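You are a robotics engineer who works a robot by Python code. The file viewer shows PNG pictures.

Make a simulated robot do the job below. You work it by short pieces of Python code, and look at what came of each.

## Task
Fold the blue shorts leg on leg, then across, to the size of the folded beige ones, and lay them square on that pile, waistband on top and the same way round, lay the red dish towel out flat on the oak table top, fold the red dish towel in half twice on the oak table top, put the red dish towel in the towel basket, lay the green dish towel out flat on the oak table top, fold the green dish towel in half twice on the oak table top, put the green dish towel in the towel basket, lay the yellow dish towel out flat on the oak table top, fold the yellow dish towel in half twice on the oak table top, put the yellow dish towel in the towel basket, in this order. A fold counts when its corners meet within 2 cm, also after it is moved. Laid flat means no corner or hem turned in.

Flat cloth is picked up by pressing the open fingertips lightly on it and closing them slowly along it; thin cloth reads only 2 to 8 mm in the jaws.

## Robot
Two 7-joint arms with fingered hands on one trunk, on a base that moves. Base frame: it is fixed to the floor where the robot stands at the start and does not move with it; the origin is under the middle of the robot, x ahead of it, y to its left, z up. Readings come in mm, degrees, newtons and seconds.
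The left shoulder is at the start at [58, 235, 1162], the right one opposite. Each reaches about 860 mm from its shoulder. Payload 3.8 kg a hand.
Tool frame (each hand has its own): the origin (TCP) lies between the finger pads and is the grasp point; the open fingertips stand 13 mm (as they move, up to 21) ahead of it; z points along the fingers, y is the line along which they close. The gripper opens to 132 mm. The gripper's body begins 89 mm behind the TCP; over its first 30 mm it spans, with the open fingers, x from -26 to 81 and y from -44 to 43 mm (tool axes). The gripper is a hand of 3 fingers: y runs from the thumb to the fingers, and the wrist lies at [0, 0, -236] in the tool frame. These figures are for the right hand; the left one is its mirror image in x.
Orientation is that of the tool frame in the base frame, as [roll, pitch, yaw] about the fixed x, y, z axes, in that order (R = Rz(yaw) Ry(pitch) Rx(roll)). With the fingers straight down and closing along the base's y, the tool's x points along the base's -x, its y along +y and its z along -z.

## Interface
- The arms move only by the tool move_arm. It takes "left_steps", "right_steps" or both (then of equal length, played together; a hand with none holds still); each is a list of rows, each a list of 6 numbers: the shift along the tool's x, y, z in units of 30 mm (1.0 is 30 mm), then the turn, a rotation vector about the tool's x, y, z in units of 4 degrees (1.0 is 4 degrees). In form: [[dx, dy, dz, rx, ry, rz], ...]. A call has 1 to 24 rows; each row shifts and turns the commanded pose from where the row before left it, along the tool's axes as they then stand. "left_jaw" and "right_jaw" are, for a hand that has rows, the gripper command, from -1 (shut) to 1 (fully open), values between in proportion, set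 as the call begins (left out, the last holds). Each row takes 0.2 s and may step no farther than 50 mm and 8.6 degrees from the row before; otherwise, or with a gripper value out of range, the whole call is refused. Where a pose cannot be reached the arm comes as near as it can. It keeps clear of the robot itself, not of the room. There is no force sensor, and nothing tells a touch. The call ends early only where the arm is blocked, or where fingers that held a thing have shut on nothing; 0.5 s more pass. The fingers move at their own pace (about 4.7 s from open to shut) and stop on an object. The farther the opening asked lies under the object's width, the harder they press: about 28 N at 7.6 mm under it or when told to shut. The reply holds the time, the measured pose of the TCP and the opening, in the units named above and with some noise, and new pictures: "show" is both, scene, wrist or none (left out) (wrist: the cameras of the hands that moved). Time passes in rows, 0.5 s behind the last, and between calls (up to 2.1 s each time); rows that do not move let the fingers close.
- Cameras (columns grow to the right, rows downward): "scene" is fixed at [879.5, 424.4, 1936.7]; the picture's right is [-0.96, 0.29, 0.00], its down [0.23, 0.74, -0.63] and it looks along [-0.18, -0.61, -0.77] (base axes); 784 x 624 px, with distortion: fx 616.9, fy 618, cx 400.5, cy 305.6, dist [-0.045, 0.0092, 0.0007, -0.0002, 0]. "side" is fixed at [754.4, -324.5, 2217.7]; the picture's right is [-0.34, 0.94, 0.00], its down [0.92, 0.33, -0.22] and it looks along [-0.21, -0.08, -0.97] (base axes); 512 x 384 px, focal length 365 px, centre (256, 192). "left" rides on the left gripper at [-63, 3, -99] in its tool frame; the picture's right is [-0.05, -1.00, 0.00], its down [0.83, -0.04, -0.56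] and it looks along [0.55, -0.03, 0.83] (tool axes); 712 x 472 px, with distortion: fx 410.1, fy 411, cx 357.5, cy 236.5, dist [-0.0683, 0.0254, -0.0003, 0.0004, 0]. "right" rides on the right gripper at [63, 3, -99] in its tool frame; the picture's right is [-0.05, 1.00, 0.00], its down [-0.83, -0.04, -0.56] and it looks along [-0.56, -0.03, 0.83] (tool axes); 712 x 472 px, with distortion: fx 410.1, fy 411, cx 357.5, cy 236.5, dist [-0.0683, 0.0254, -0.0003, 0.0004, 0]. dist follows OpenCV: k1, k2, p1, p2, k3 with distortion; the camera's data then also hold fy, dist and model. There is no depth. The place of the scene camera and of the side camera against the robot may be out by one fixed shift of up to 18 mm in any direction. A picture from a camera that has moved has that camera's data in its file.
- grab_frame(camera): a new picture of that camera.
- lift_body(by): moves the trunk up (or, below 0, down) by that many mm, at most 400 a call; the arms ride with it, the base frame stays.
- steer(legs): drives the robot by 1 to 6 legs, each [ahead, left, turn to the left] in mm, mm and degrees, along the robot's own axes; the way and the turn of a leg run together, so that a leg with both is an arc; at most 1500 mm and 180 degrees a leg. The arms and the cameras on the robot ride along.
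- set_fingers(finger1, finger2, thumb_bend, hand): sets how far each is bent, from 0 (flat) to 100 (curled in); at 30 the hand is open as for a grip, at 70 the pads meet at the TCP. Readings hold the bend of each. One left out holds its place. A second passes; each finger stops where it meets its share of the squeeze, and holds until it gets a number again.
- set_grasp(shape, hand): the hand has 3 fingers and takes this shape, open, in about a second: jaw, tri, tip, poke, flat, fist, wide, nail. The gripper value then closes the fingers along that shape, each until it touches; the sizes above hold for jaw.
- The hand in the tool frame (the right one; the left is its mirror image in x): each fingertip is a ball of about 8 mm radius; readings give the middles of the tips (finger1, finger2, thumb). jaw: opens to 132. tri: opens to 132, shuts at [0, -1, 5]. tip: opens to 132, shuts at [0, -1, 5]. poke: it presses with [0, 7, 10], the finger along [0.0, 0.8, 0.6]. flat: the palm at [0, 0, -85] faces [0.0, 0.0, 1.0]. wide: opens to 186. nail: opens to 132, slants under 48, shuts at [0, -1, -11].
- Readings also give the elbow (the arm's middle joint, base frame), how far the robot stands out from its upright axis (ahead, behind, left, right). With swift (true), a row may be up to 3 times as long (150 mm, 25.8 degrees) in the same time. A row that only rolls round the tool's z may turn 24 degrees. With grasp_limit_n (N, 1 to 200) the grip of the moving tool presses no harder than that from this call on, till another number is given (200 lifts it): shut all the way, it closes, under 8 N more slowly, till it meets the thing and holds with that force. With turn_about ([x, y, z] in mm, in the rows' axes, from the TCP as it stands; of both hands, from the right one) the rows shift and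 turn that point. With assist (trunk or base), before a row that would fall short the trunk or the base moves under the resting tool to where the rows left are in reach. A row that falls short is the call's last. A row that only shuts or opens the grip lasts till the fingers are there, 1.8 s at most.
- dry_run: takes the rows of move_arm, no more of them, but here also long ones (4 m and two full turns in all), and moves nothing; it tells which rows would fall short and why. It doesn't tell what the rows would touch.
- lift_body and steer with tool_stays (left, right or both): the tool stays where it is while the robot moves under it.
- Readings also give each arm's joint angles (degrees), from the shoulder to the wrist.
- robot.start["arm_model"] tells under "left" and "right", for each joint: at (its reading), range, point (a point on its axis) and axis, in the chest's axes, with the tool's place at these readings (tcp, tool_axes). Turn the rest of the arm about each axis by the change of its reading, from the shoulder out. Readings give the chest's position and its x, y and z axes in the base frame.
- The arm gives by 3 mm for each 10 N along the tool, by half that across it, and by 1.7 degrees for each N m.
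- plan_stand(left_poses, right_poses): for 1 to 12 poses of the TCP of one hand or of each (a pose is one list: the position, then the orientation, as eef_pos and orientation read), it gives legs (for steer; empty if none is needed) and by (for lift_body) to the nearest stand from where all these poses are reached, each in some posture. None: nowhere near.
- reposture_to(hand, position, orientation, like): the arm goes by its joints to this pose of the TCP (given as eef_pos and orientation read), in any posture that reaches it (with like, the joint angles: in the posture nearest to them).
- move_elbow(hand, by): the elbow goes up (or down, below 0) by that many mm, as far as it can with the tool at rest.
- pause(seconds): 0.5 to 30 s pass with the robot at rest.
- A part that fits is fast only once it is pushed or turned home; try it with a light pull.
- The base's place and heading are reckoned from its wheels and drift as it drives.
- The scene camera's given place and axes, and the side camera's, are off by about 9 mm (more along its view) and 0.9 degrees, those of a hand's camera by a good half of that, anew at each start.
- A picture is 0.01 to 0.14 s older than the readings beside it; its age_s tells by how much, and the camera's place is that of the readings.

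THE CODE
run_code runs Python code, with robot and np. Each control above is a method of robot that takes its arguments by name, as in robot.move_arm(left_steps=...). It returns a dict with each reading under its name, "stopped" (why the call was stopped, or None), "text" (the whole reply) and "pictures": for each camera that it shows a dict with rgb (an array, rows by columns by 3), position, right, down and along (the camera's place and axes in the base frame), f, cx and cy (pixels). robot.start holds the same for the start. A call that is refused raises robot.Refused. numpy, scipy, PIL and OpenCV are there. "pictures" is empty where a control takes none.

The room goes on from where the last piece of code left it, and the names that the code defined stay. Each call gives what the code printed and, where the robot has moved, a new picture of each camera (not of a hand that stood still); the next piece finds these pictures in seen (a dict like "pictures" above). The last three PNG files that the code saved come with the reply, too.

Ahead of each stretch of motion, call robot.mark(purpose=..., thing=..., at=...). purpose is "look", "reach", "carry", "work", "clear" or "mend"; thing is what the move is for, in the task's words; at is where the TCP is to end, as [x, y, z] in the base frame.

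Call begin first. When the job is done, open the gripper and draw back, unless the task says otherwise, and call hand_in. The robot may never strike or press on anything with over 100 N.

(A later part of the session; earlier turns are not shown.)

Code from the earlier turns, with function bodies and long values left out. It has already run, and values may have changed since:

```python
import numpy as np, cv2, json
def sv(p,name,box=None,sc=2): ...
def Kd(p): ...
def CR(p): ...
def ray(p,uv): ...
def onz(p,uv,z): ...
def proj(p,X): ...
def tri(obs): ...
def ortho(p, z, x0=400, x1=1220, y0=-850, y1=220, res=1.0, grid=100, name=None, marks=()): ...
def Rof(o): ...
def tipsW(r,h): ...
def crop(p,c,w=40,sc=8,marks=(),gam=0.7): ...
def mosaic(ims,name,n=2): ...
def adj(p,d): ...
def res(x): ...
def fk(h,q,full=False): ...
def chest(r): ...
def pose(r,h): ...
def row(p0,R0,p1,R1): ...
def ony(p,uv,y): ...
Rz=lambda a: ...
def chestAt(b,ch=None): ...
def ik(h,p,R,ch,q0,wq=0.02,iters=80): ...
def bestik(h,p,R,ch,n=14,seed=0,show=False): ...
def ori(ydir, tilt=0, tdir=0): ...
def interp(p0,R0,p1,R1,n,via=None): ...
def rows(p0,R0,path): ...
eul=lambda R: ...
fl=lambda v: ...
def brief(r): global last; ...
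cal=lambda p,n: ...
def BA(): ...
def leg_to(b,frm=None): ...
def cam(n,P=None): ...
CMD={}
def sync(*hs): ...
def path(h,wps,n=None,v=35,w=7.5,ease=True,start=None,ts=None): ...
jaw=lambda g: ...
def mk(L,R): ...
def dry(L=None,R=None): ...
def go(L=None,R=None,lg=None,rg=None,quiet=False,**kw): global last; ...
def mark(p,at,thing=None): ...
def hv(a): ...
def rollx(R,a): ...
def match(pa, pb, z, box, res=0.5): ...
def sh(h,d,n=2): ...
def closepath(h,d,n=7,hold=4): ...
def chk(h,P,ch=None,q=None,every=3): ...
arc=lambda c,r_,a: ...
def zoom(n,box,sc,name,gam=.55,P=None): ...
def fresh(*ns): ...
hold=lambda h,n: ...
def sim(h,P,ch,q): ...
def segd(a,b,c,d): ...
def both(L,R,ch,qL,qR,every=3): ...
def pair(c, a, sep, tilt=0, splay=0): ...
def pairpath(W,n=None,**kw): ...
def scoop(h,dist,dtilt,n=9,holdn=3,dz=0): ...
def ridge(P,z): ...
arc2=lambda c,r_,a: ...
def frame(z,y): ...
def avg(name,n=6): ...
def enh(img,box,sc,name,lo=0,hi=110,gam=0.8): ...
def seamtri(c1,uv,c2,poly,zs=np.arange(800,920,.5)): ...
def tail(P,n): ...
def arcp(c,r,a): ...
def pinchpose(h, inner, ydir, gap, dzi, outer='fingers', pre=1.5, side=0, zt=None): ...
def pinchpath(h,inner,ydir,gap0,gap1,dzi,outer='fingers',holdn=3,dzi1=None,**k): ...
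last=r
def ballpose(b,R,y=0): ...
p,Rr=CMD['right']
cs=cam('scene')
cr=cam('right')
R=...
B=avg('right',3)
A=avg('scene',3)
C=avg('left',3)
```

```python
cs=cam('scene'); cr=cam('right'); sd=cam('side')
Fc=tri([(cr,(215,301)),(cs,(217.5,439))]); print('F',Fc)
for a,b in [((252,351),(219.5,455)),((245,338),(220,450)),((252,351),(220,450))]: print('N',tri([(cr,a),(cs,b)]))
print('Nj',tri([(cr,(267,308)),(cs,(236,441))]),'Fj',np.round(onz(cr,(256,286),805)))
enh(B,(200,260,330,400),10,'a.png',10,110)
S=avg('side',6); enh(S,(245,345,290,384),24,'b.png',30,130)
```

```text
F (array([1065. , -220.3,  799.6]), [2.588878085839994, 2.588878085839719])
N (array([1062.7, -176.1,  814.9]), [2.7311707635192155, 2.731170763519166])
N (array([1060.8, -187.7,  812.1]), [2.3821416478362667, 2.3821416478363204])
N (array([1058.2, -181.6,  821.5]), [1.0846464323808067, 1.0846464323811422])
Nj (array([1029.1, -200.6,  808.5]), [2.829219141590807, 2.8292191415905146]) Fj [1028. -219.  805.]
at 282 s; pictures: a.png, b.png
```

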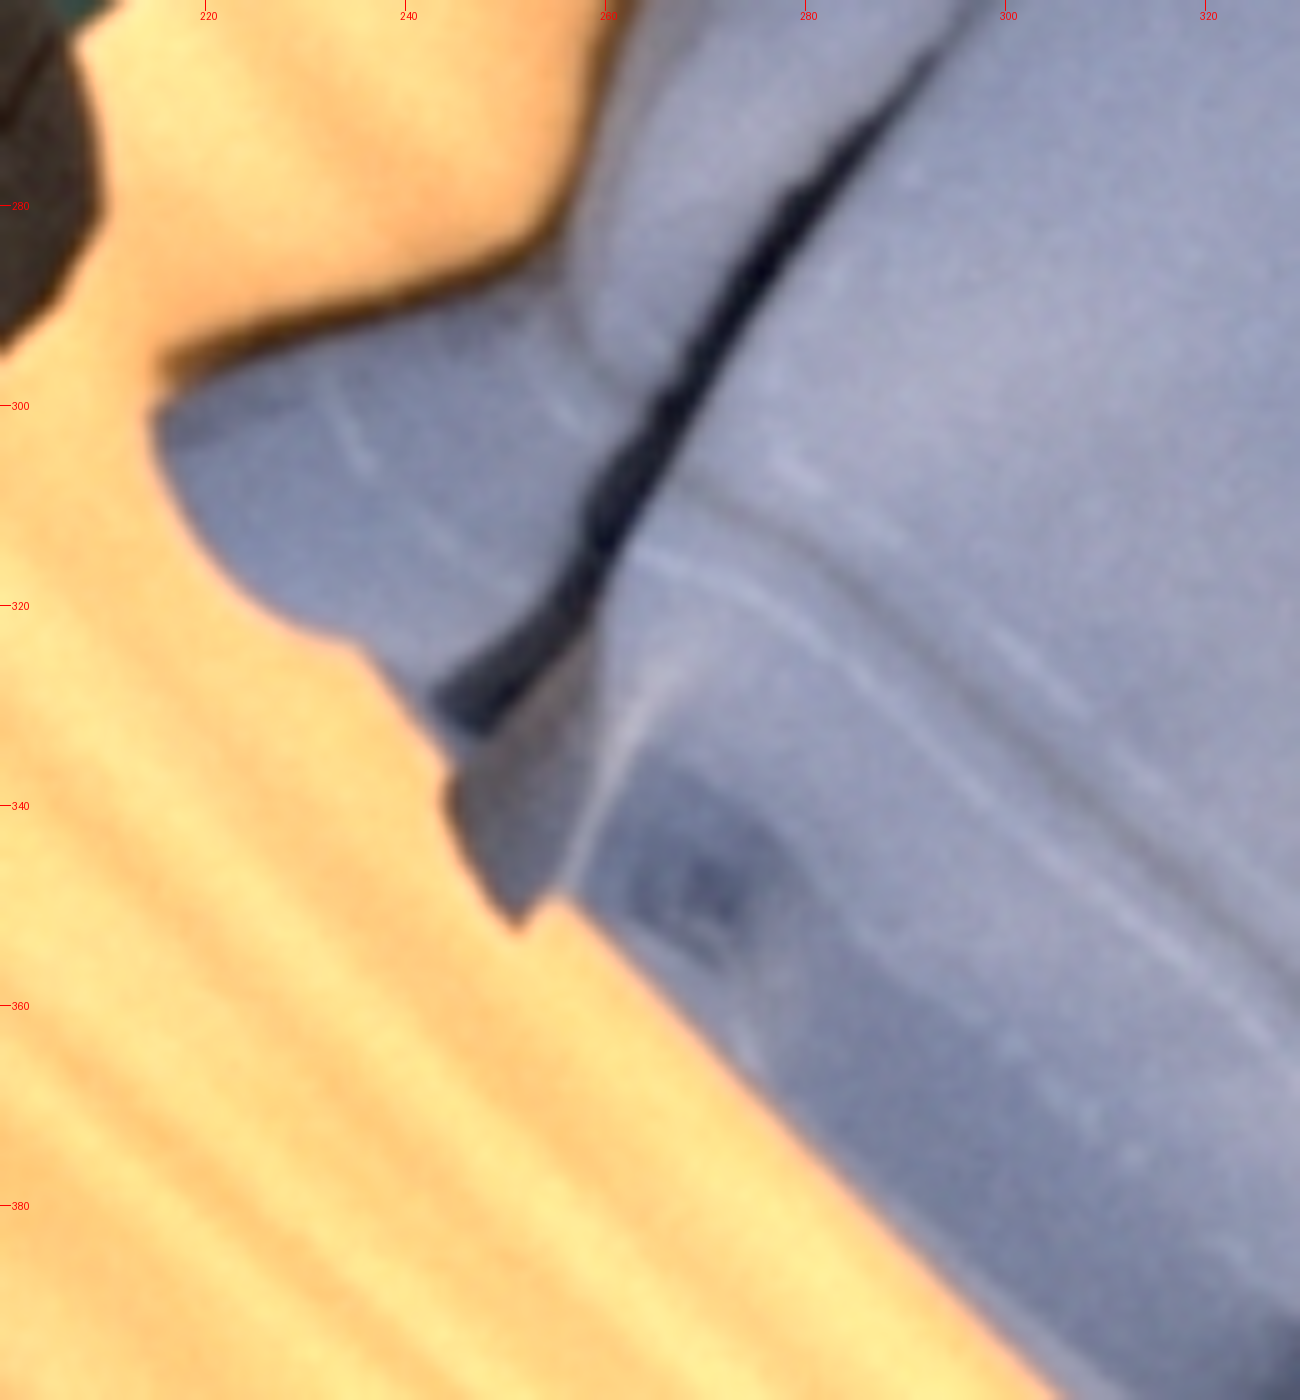

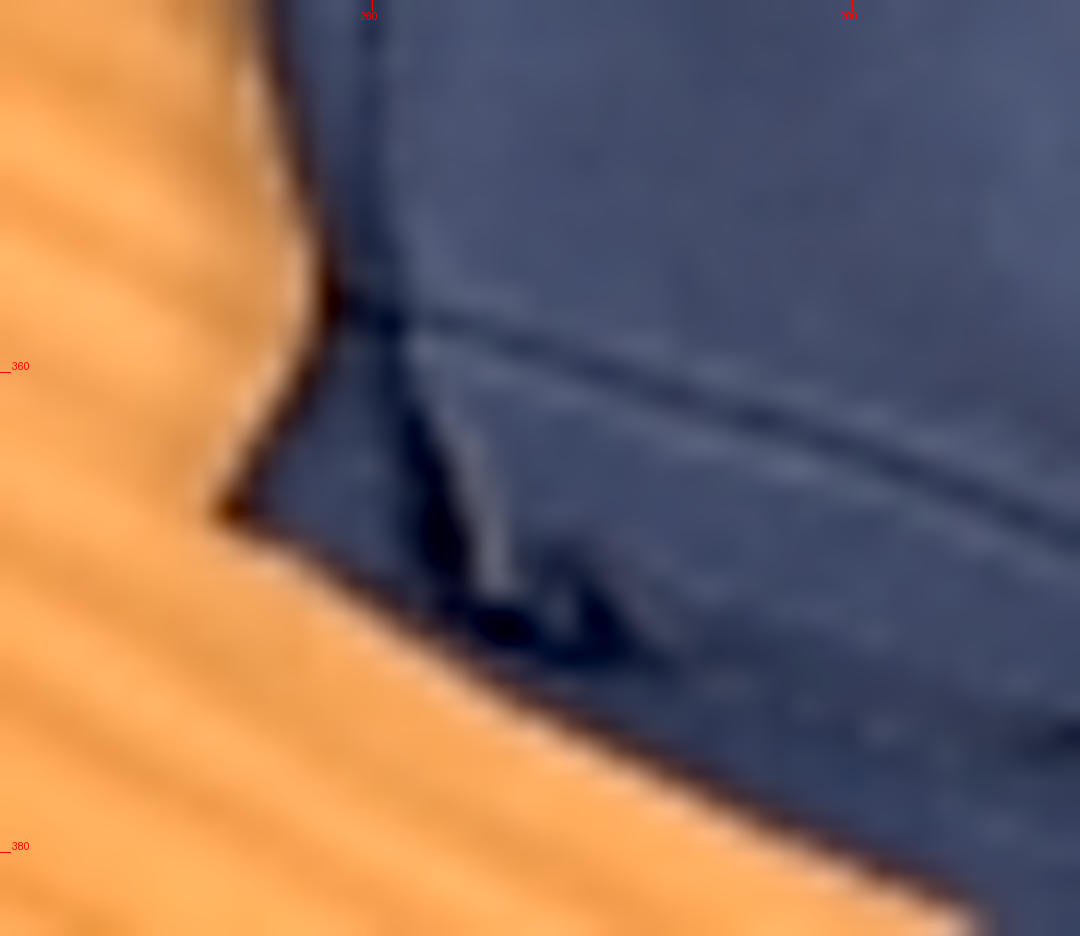

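```python
mark('mend',[1058,-184,817])
inn3=np.array([1055,-166.])
p0=pinchpose('right',inn3,105,24,5.5,outer='thumb',side=-22,zt=806.5,pre=1.0)
R=path('right',[(np.array([1000,-225,880.]),ori(120,14,15)),(p0[0]+[-4,-2,22],p0[1]),p0],n=12)
Rl=ori(175,20,-12)
L=path('left',[(np.array([990,-40,890.]),ori(165,12,-12)),ballpose([1022,-85,842],Rl)],n=12)
print(dry(L,R))
r=go(L,R,rg=24,lg=0)
B=avg('right',2); enh(B,(200,100,512,330),4.5,'a.png',10,110)
C=avg('left',3); enh(C,(100,100,612,472),3,'c.png',10,120)
```

```text
every row is in reach
True
t 285.2 stopped None base [353.1, -142.8, 1.1] chest [362.9, -142.6, 1150.7] trunk [-445.0, 37.0]
  left [1020.8, -85.7, 846.5] [-160.2, -2.5, -95.6] gap 0.0 q [  94.   29.  -75.   58. -107.   66.   46.] el [ 721.  129. 1112.]
  right [1059.3, -186.7, 817.4] [171.4, 21.8, -168.3] gap 23.4 q [ 94.  27. -82.  43.  91. -53. -66.] el [ 731. -387. 1105.]
  err left [ 0.4 -1.   0.1] [-0.1  0.1 -0.2] gap 0.0 tipz [841.9 842.7 845.5]
  err right [ 0.6 -0.3  0.5] [ 0.2  0.  -0.1] gap 23.4 tipz [810.3 820.6 810.7]
at 285 s; pictures: scene, right, left, side, a.png, c.png
```

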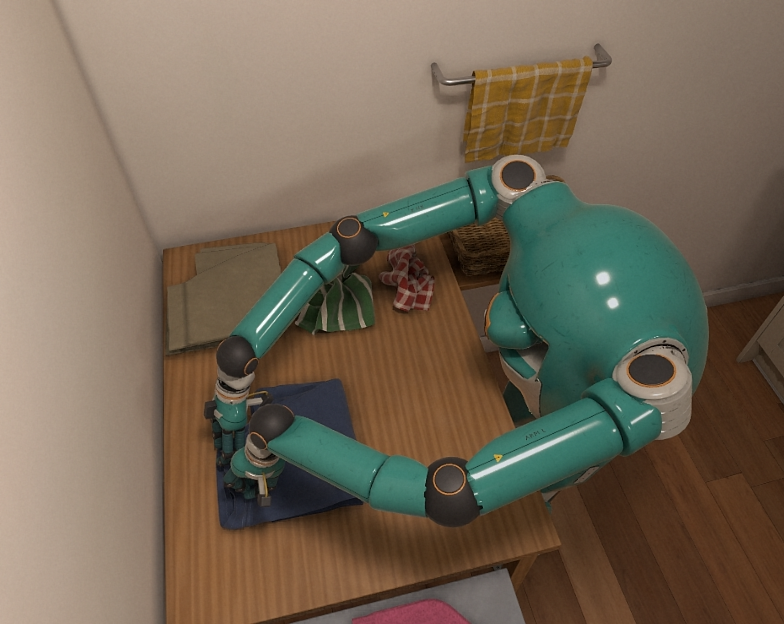

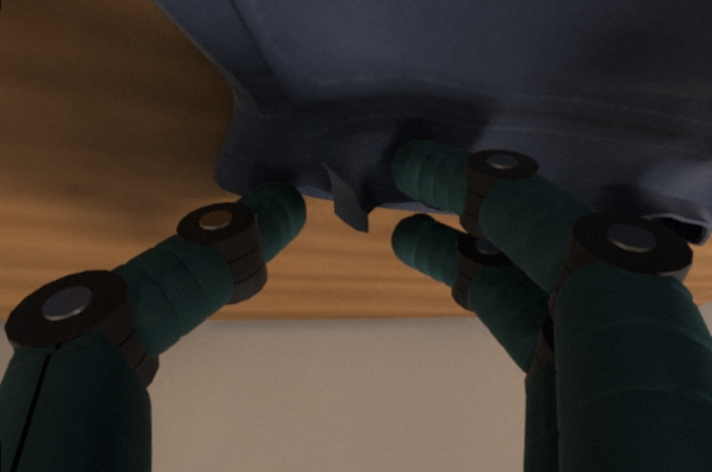

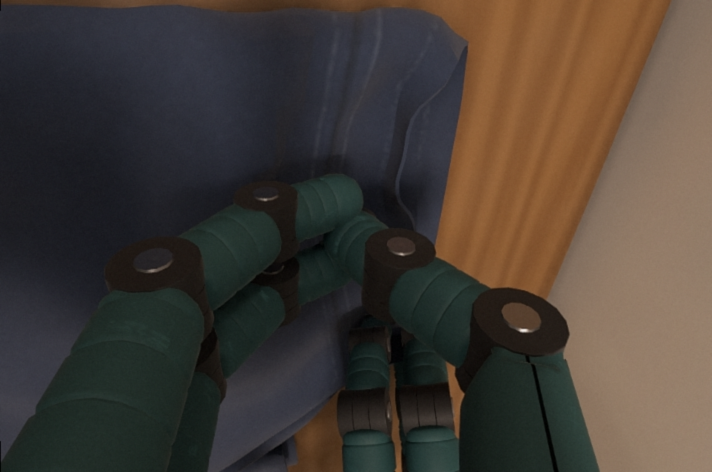

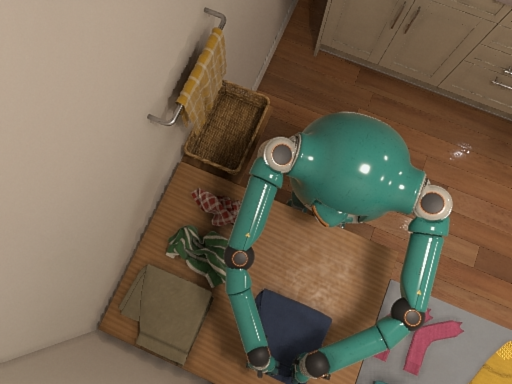

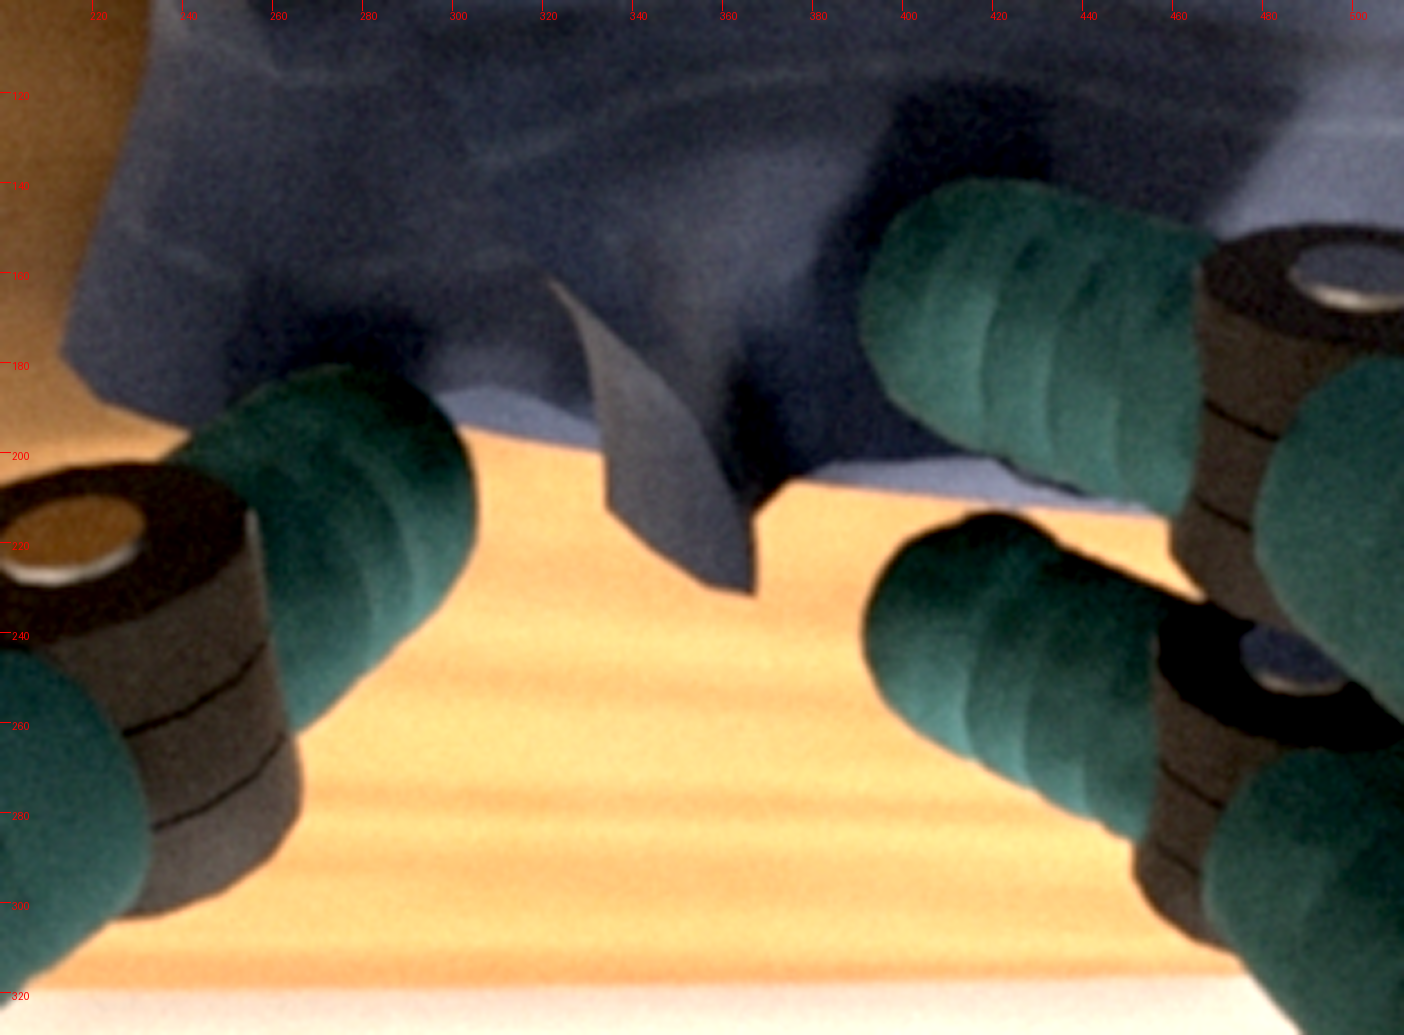

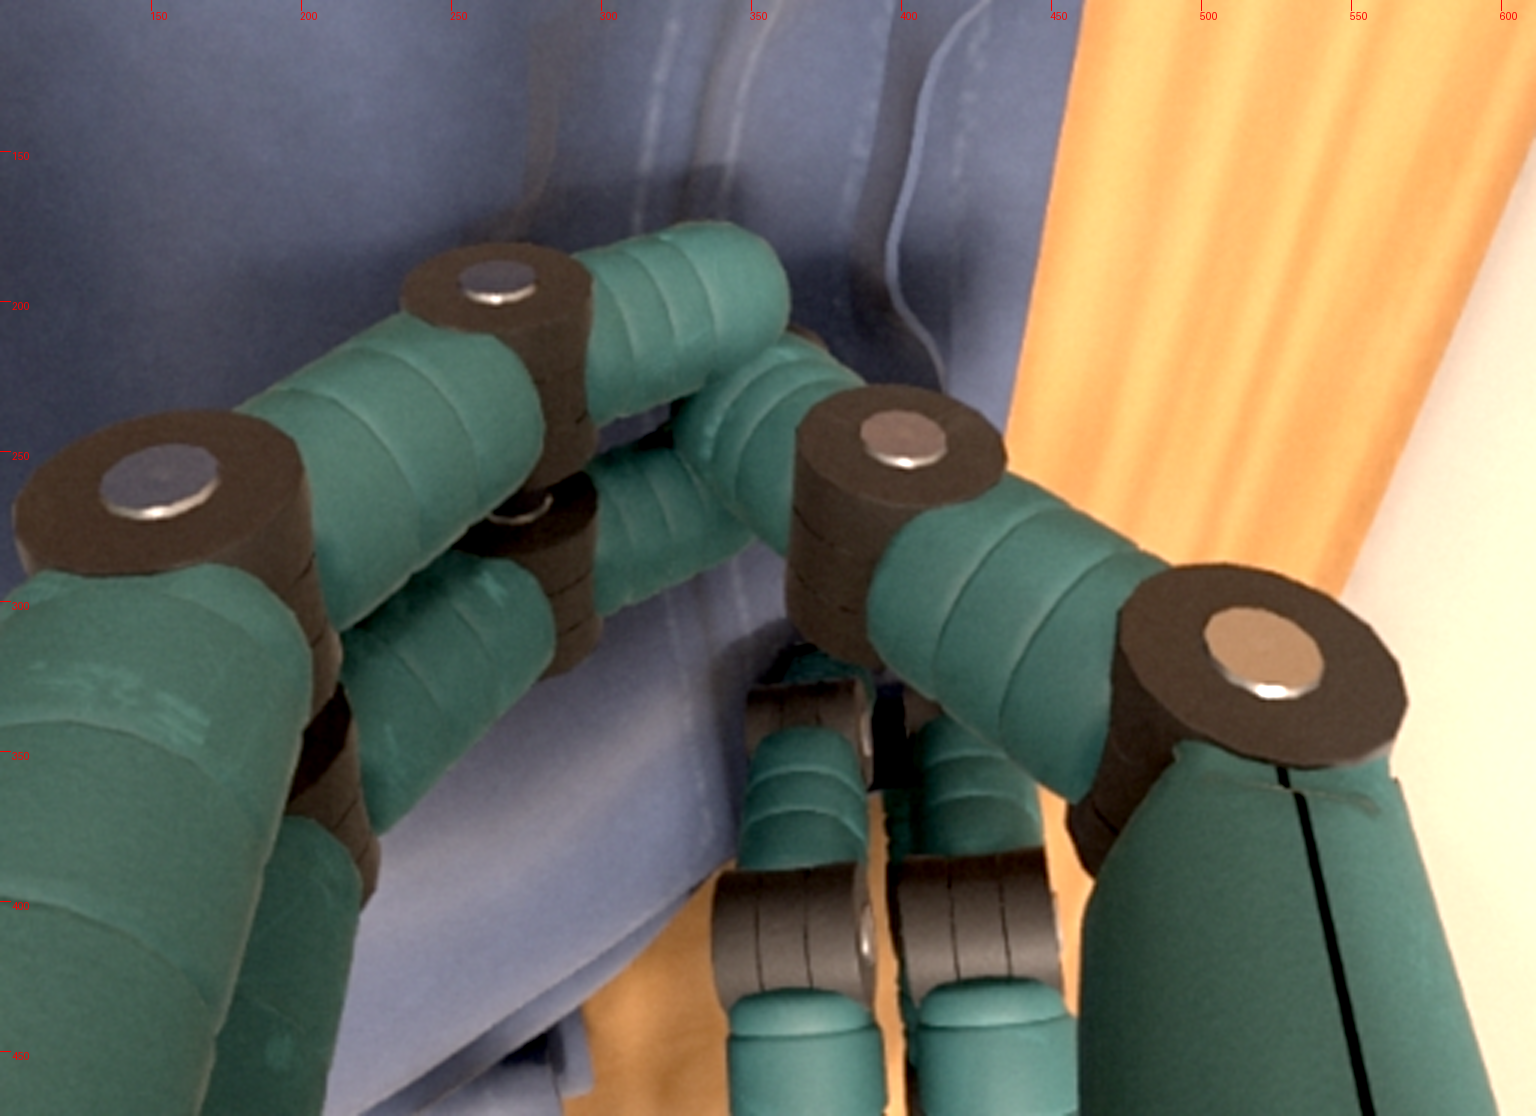

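```python
p,Rr=CMD['right']
r=go(None,tail(path('right',[(p+[-1,1,1.0],Rr)],n=3),4),rg=0)
print(last['right_fingertips'])
B=avg('right',2); enh(B,(200,100,512,330),4.5,'a.png',10,110)
```

```text
t 288.1 stopped None base [353.1, -142.8, 1.1] chest [363.0, -142.5, 1150.6] trunk [-445.0, 37.0]
  left [1020.8, -85.3, 846.4] [-160.2, -2.5, -95.7] gap 0.0 q [  94.   29.  -75.   58. -107.   66.   46.] el [ 721.  129. 1112.]
  right [1058.6, -185.9, 818.7] [171.4, 21.8, -168.3] gap 0.0 q [ 95.  27. -82.  43.  90. -53. -66.] el [ 732. -388. 1106.]
  err right [ 0.9 -0.5  0.8] [ 0.2  0.  -0.1] gap 0.0 tipz [809.9 819.8 815.8]
[[12.7, 8.1, 5.7], [-12.3, 0.0, 3.8], [-0.6, -2.1, 3.1]]
at 288 s; pictures: scene, right, side, a.png
```

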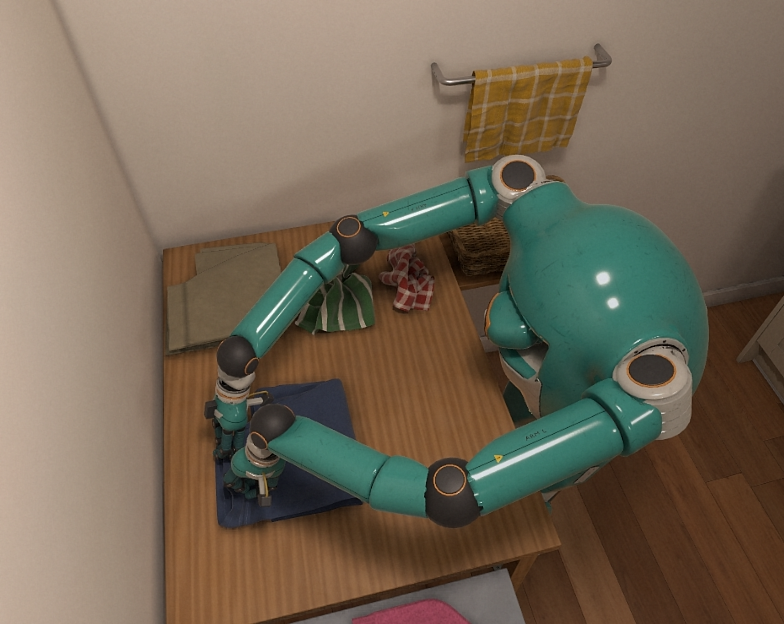

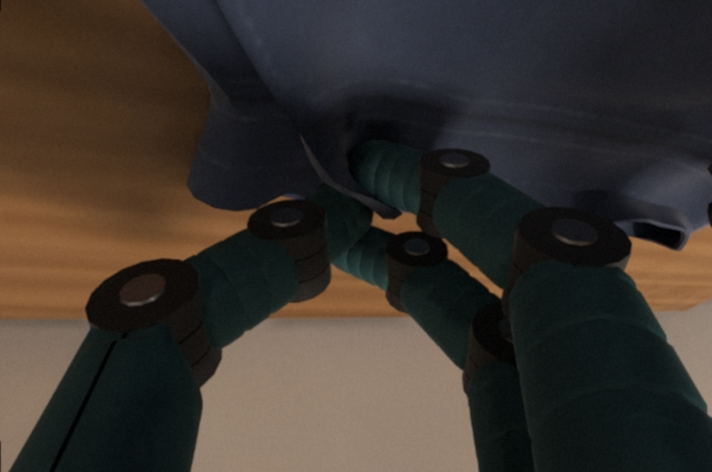

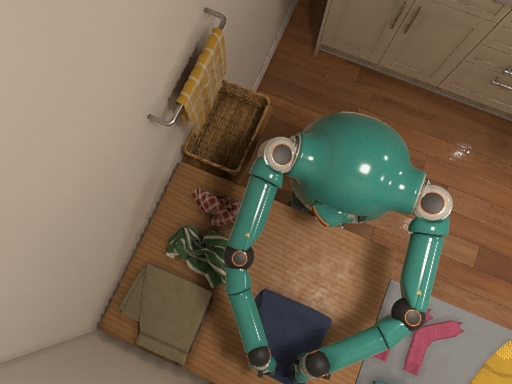

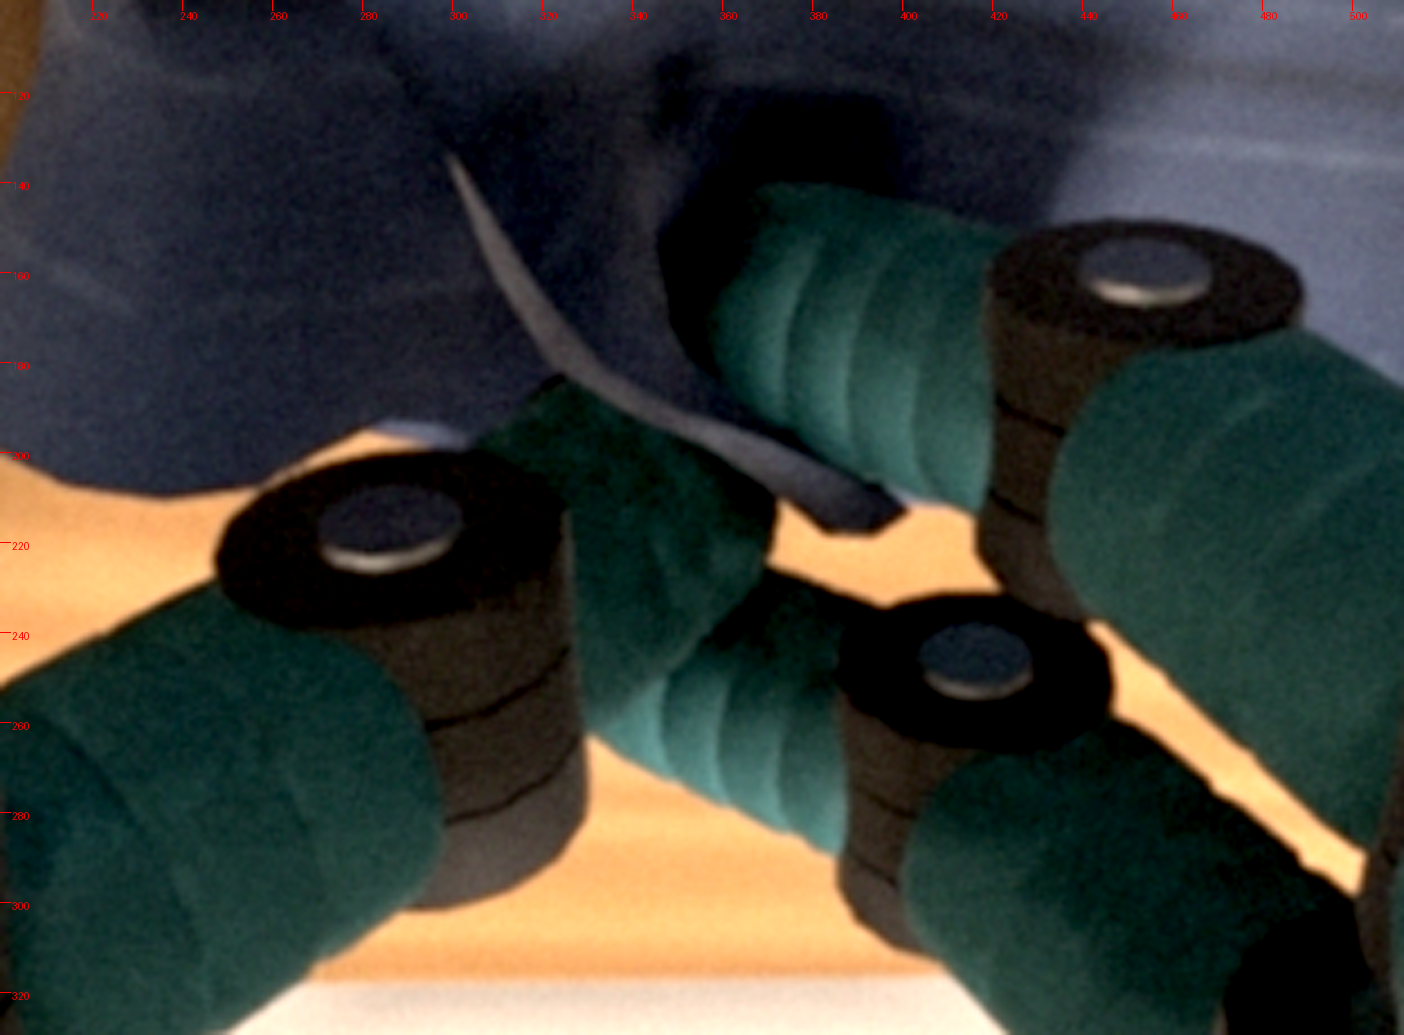

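```python
R=path('right',[(np.array([1060,-200,852.]),Rr),(np.array([1064,-234,842.]),Rr)],n=8)
print(dry(None,R))
r=go(None,R)
print(last['right_fingertips'])
B=avg('right',2); enh(B,(100,0,612,330),3,'a.png',10,110)
C=avg('left',3); enh(C,(100,0,612,372),3,'c.png',10,120)
```

```text
every row is in reach
True
t 290.2 stopped None base [353.1, -142.8, 1.1] chest [363.3, -142.4, 1149.4] trunk [-445.0, 37.0]
  left [1020.9, -85.3, 846.6] [-160.2, -2.5, -95.7] gap 0.0 q [  95.   30.  -75.   59. -107.   66.   46.] el [ 722.  130. 1111.]
  right [1065.2, -234.1, 842.4] [171.4, 21.9, -168.3] gap 0.0 q [ 95.  35. -82.  48.  93. -54. -69.] el [ 731. -428. 1121.]
  err right [ 1.2 -0.1  0.4] [ 0.2 -0.1 -0.1] gap 0.0 tipz [833.6 843.5 839.5]
[[12.7, 8.1, 5.7], [-12.3, 0.0, 3.8], [-0.6, -2.1, 3.1]]
at 290 s; pictures: scene, right, side, a.png, c.png
```

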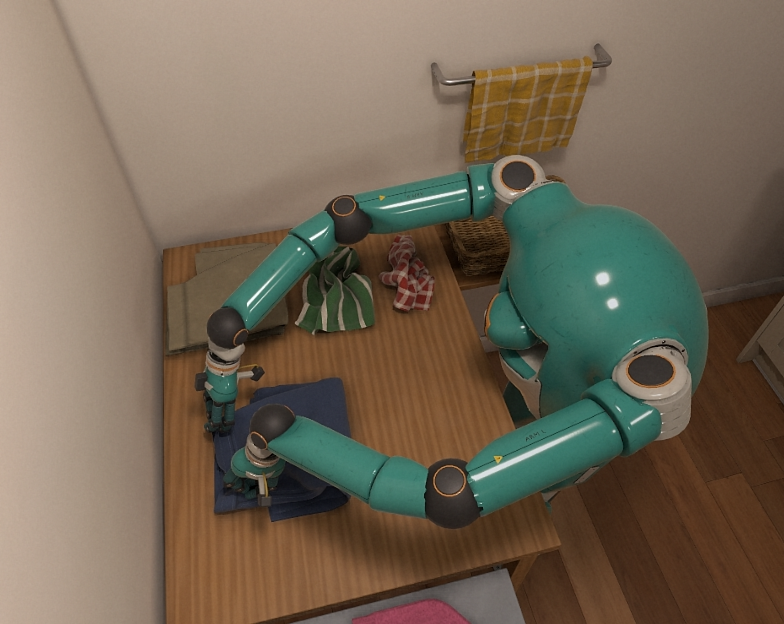

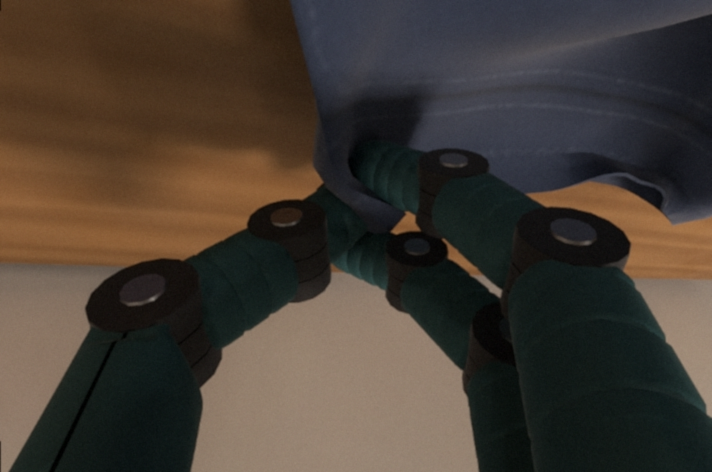

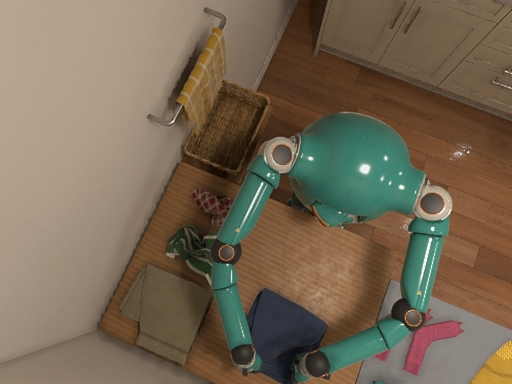

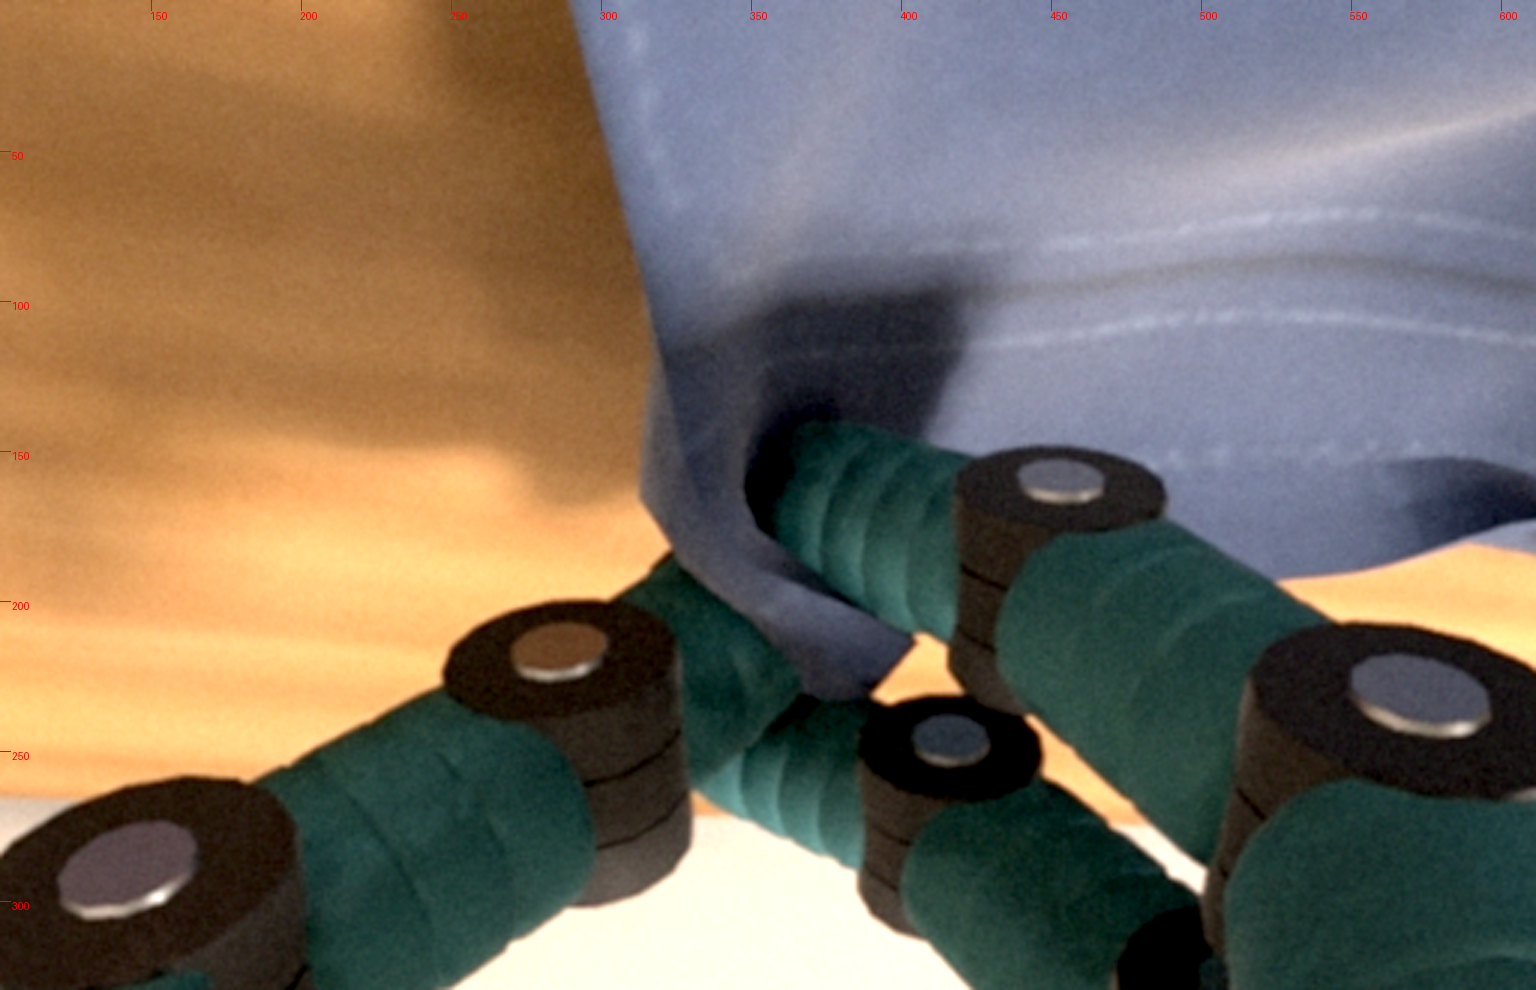

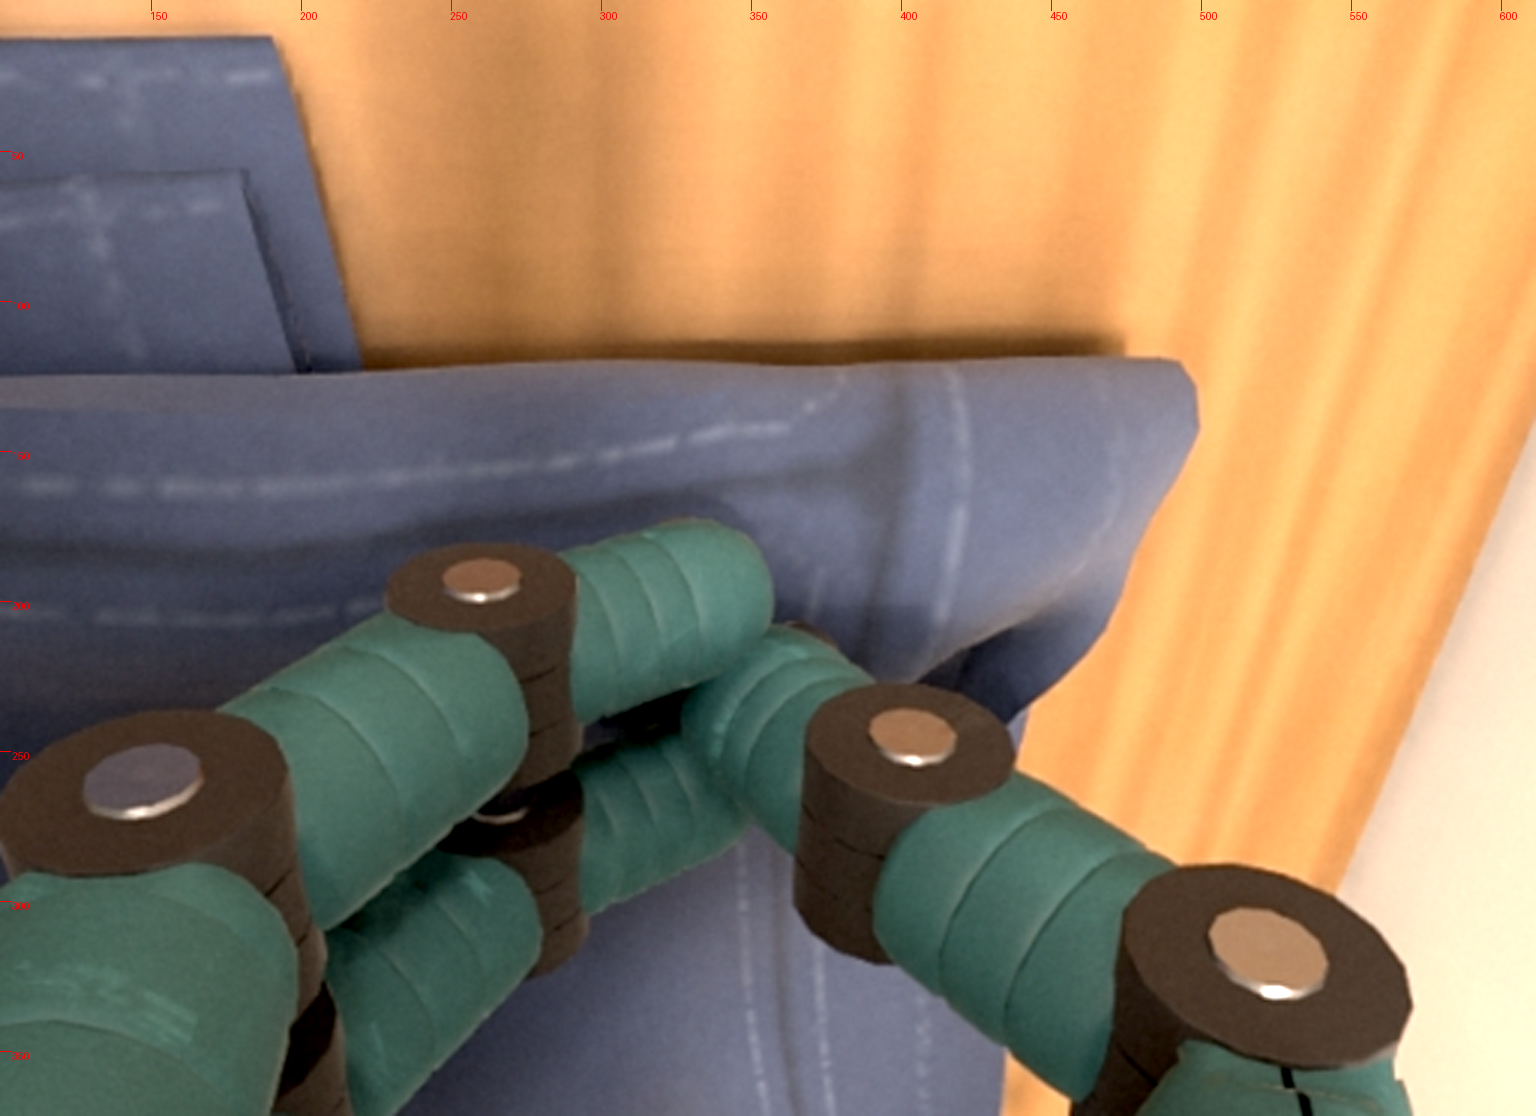

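```python
cs=cam('scene'); cr=cam('right'); cl=cam('left')
A=avg('scene',4); enh(A,(200,400,300,540),9,'b.png',10,120)
for uv in [(490,120),(400,122),(300,121),(200,124)]: print(uv,np.round(onz(cl,uv,808)),np.round(onz(cl,uv,815)))
print('shadow',np.round(onz(cl,(473,110),800)))
print('inner corners',np.round(onz(cl,(190,12),804)),np.round(onz(cl,(181,57),809)))
print([np.round(onz(cs,uv,808)) for uv in [(215,512),(220,526),(222,527)]])
S=avg('side',6); enh(S,(225,335,290,384),16,'a.png',30,130)
```

```text
(490, 120) [1097.  -74.  808.] [1092.  -70.  815.]
(400, 122) [1058.  -68.  808.] [1054.  -65.  815.]
(300, 121) [1021.  -62.  808.] [1020.  -59.  815.]
(200, 124) [990. -58. 808.] [990. -55. 815.]
shadow [1094.  -72.  800.]
inner corners [994. -27. 804.] [989. -37. 809.]
[array([1082.,  -66.,  808.]), array([1076.,  -37.,  808.]), array([1073.,  -35.,  808.])]
at 290 s; pictures: b.png, a.png
```

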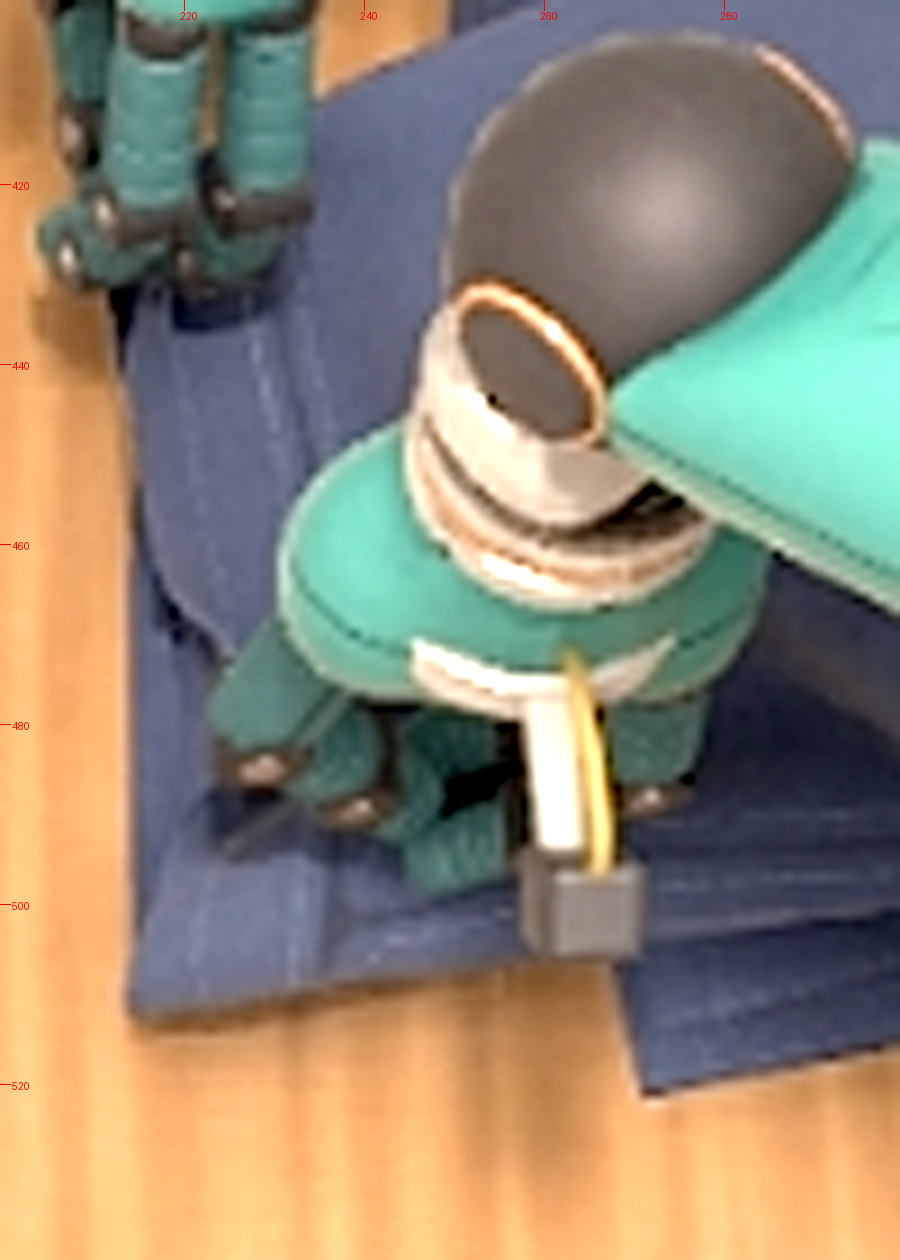

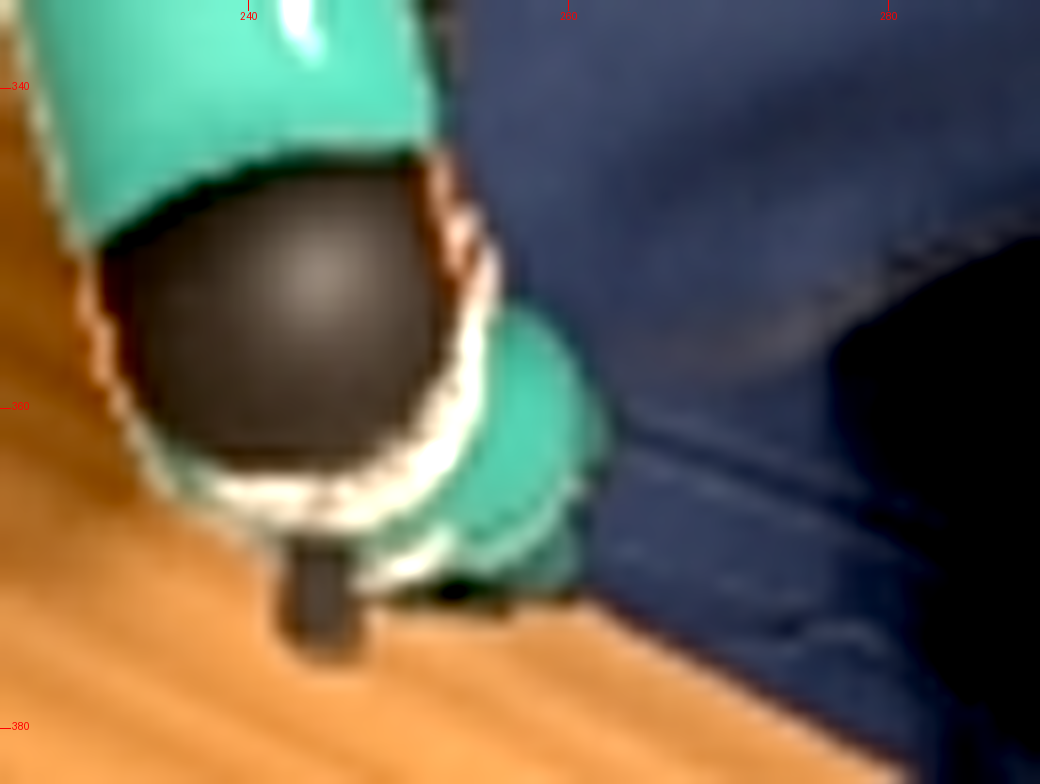

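```python
R=path('right',[(np.array([1064,-232,821.]),Rr)],n=4)
r=go(None,R)
print(last['right_fingertips'])
B=avg('right',2); enh(B,(100,0,612,330),3,'a.png',10,110)
C=avg('left',3); enh(C,(100,0,612,472),3,'c.png',10,120)
A=avg('scene',4); enh(A,(200,400,300,540),9,'b.png',10,120)
```

```text
t 291.4 stopped None base [353.1, -142.8, 1.1] chest [363.3, -142.5, 1149.4] trunk [-445.0, 37.0]
  left [1020.8, -85.5, 846.3] [-160.2, -2.5, -95.7] gap 0.0 q [  95.   29.  -75.   59. -107.   66.   46.] el [ 722.  130. 1111.]
  right [1065.4, -232.5, 821.6] [171.4, 21.9, -168.3] gap 0.0 q [ 94.  33. -82.  46.  92. -53. -70.] el [ 730. -421. 1108.]
  err right [ 1.4 -0.5  0.6] [ 0.2 -0.1 -0.1] gap 0.0 tipz [812.8 822.7 818.7]
[[12.7, 8.1, 5.7], [-12.3, 0.0, 3.8], [-0.6, -2.1, 3.1]]
at 291 s; pictures: scene, right, side, a.png, c.png, b.png
```

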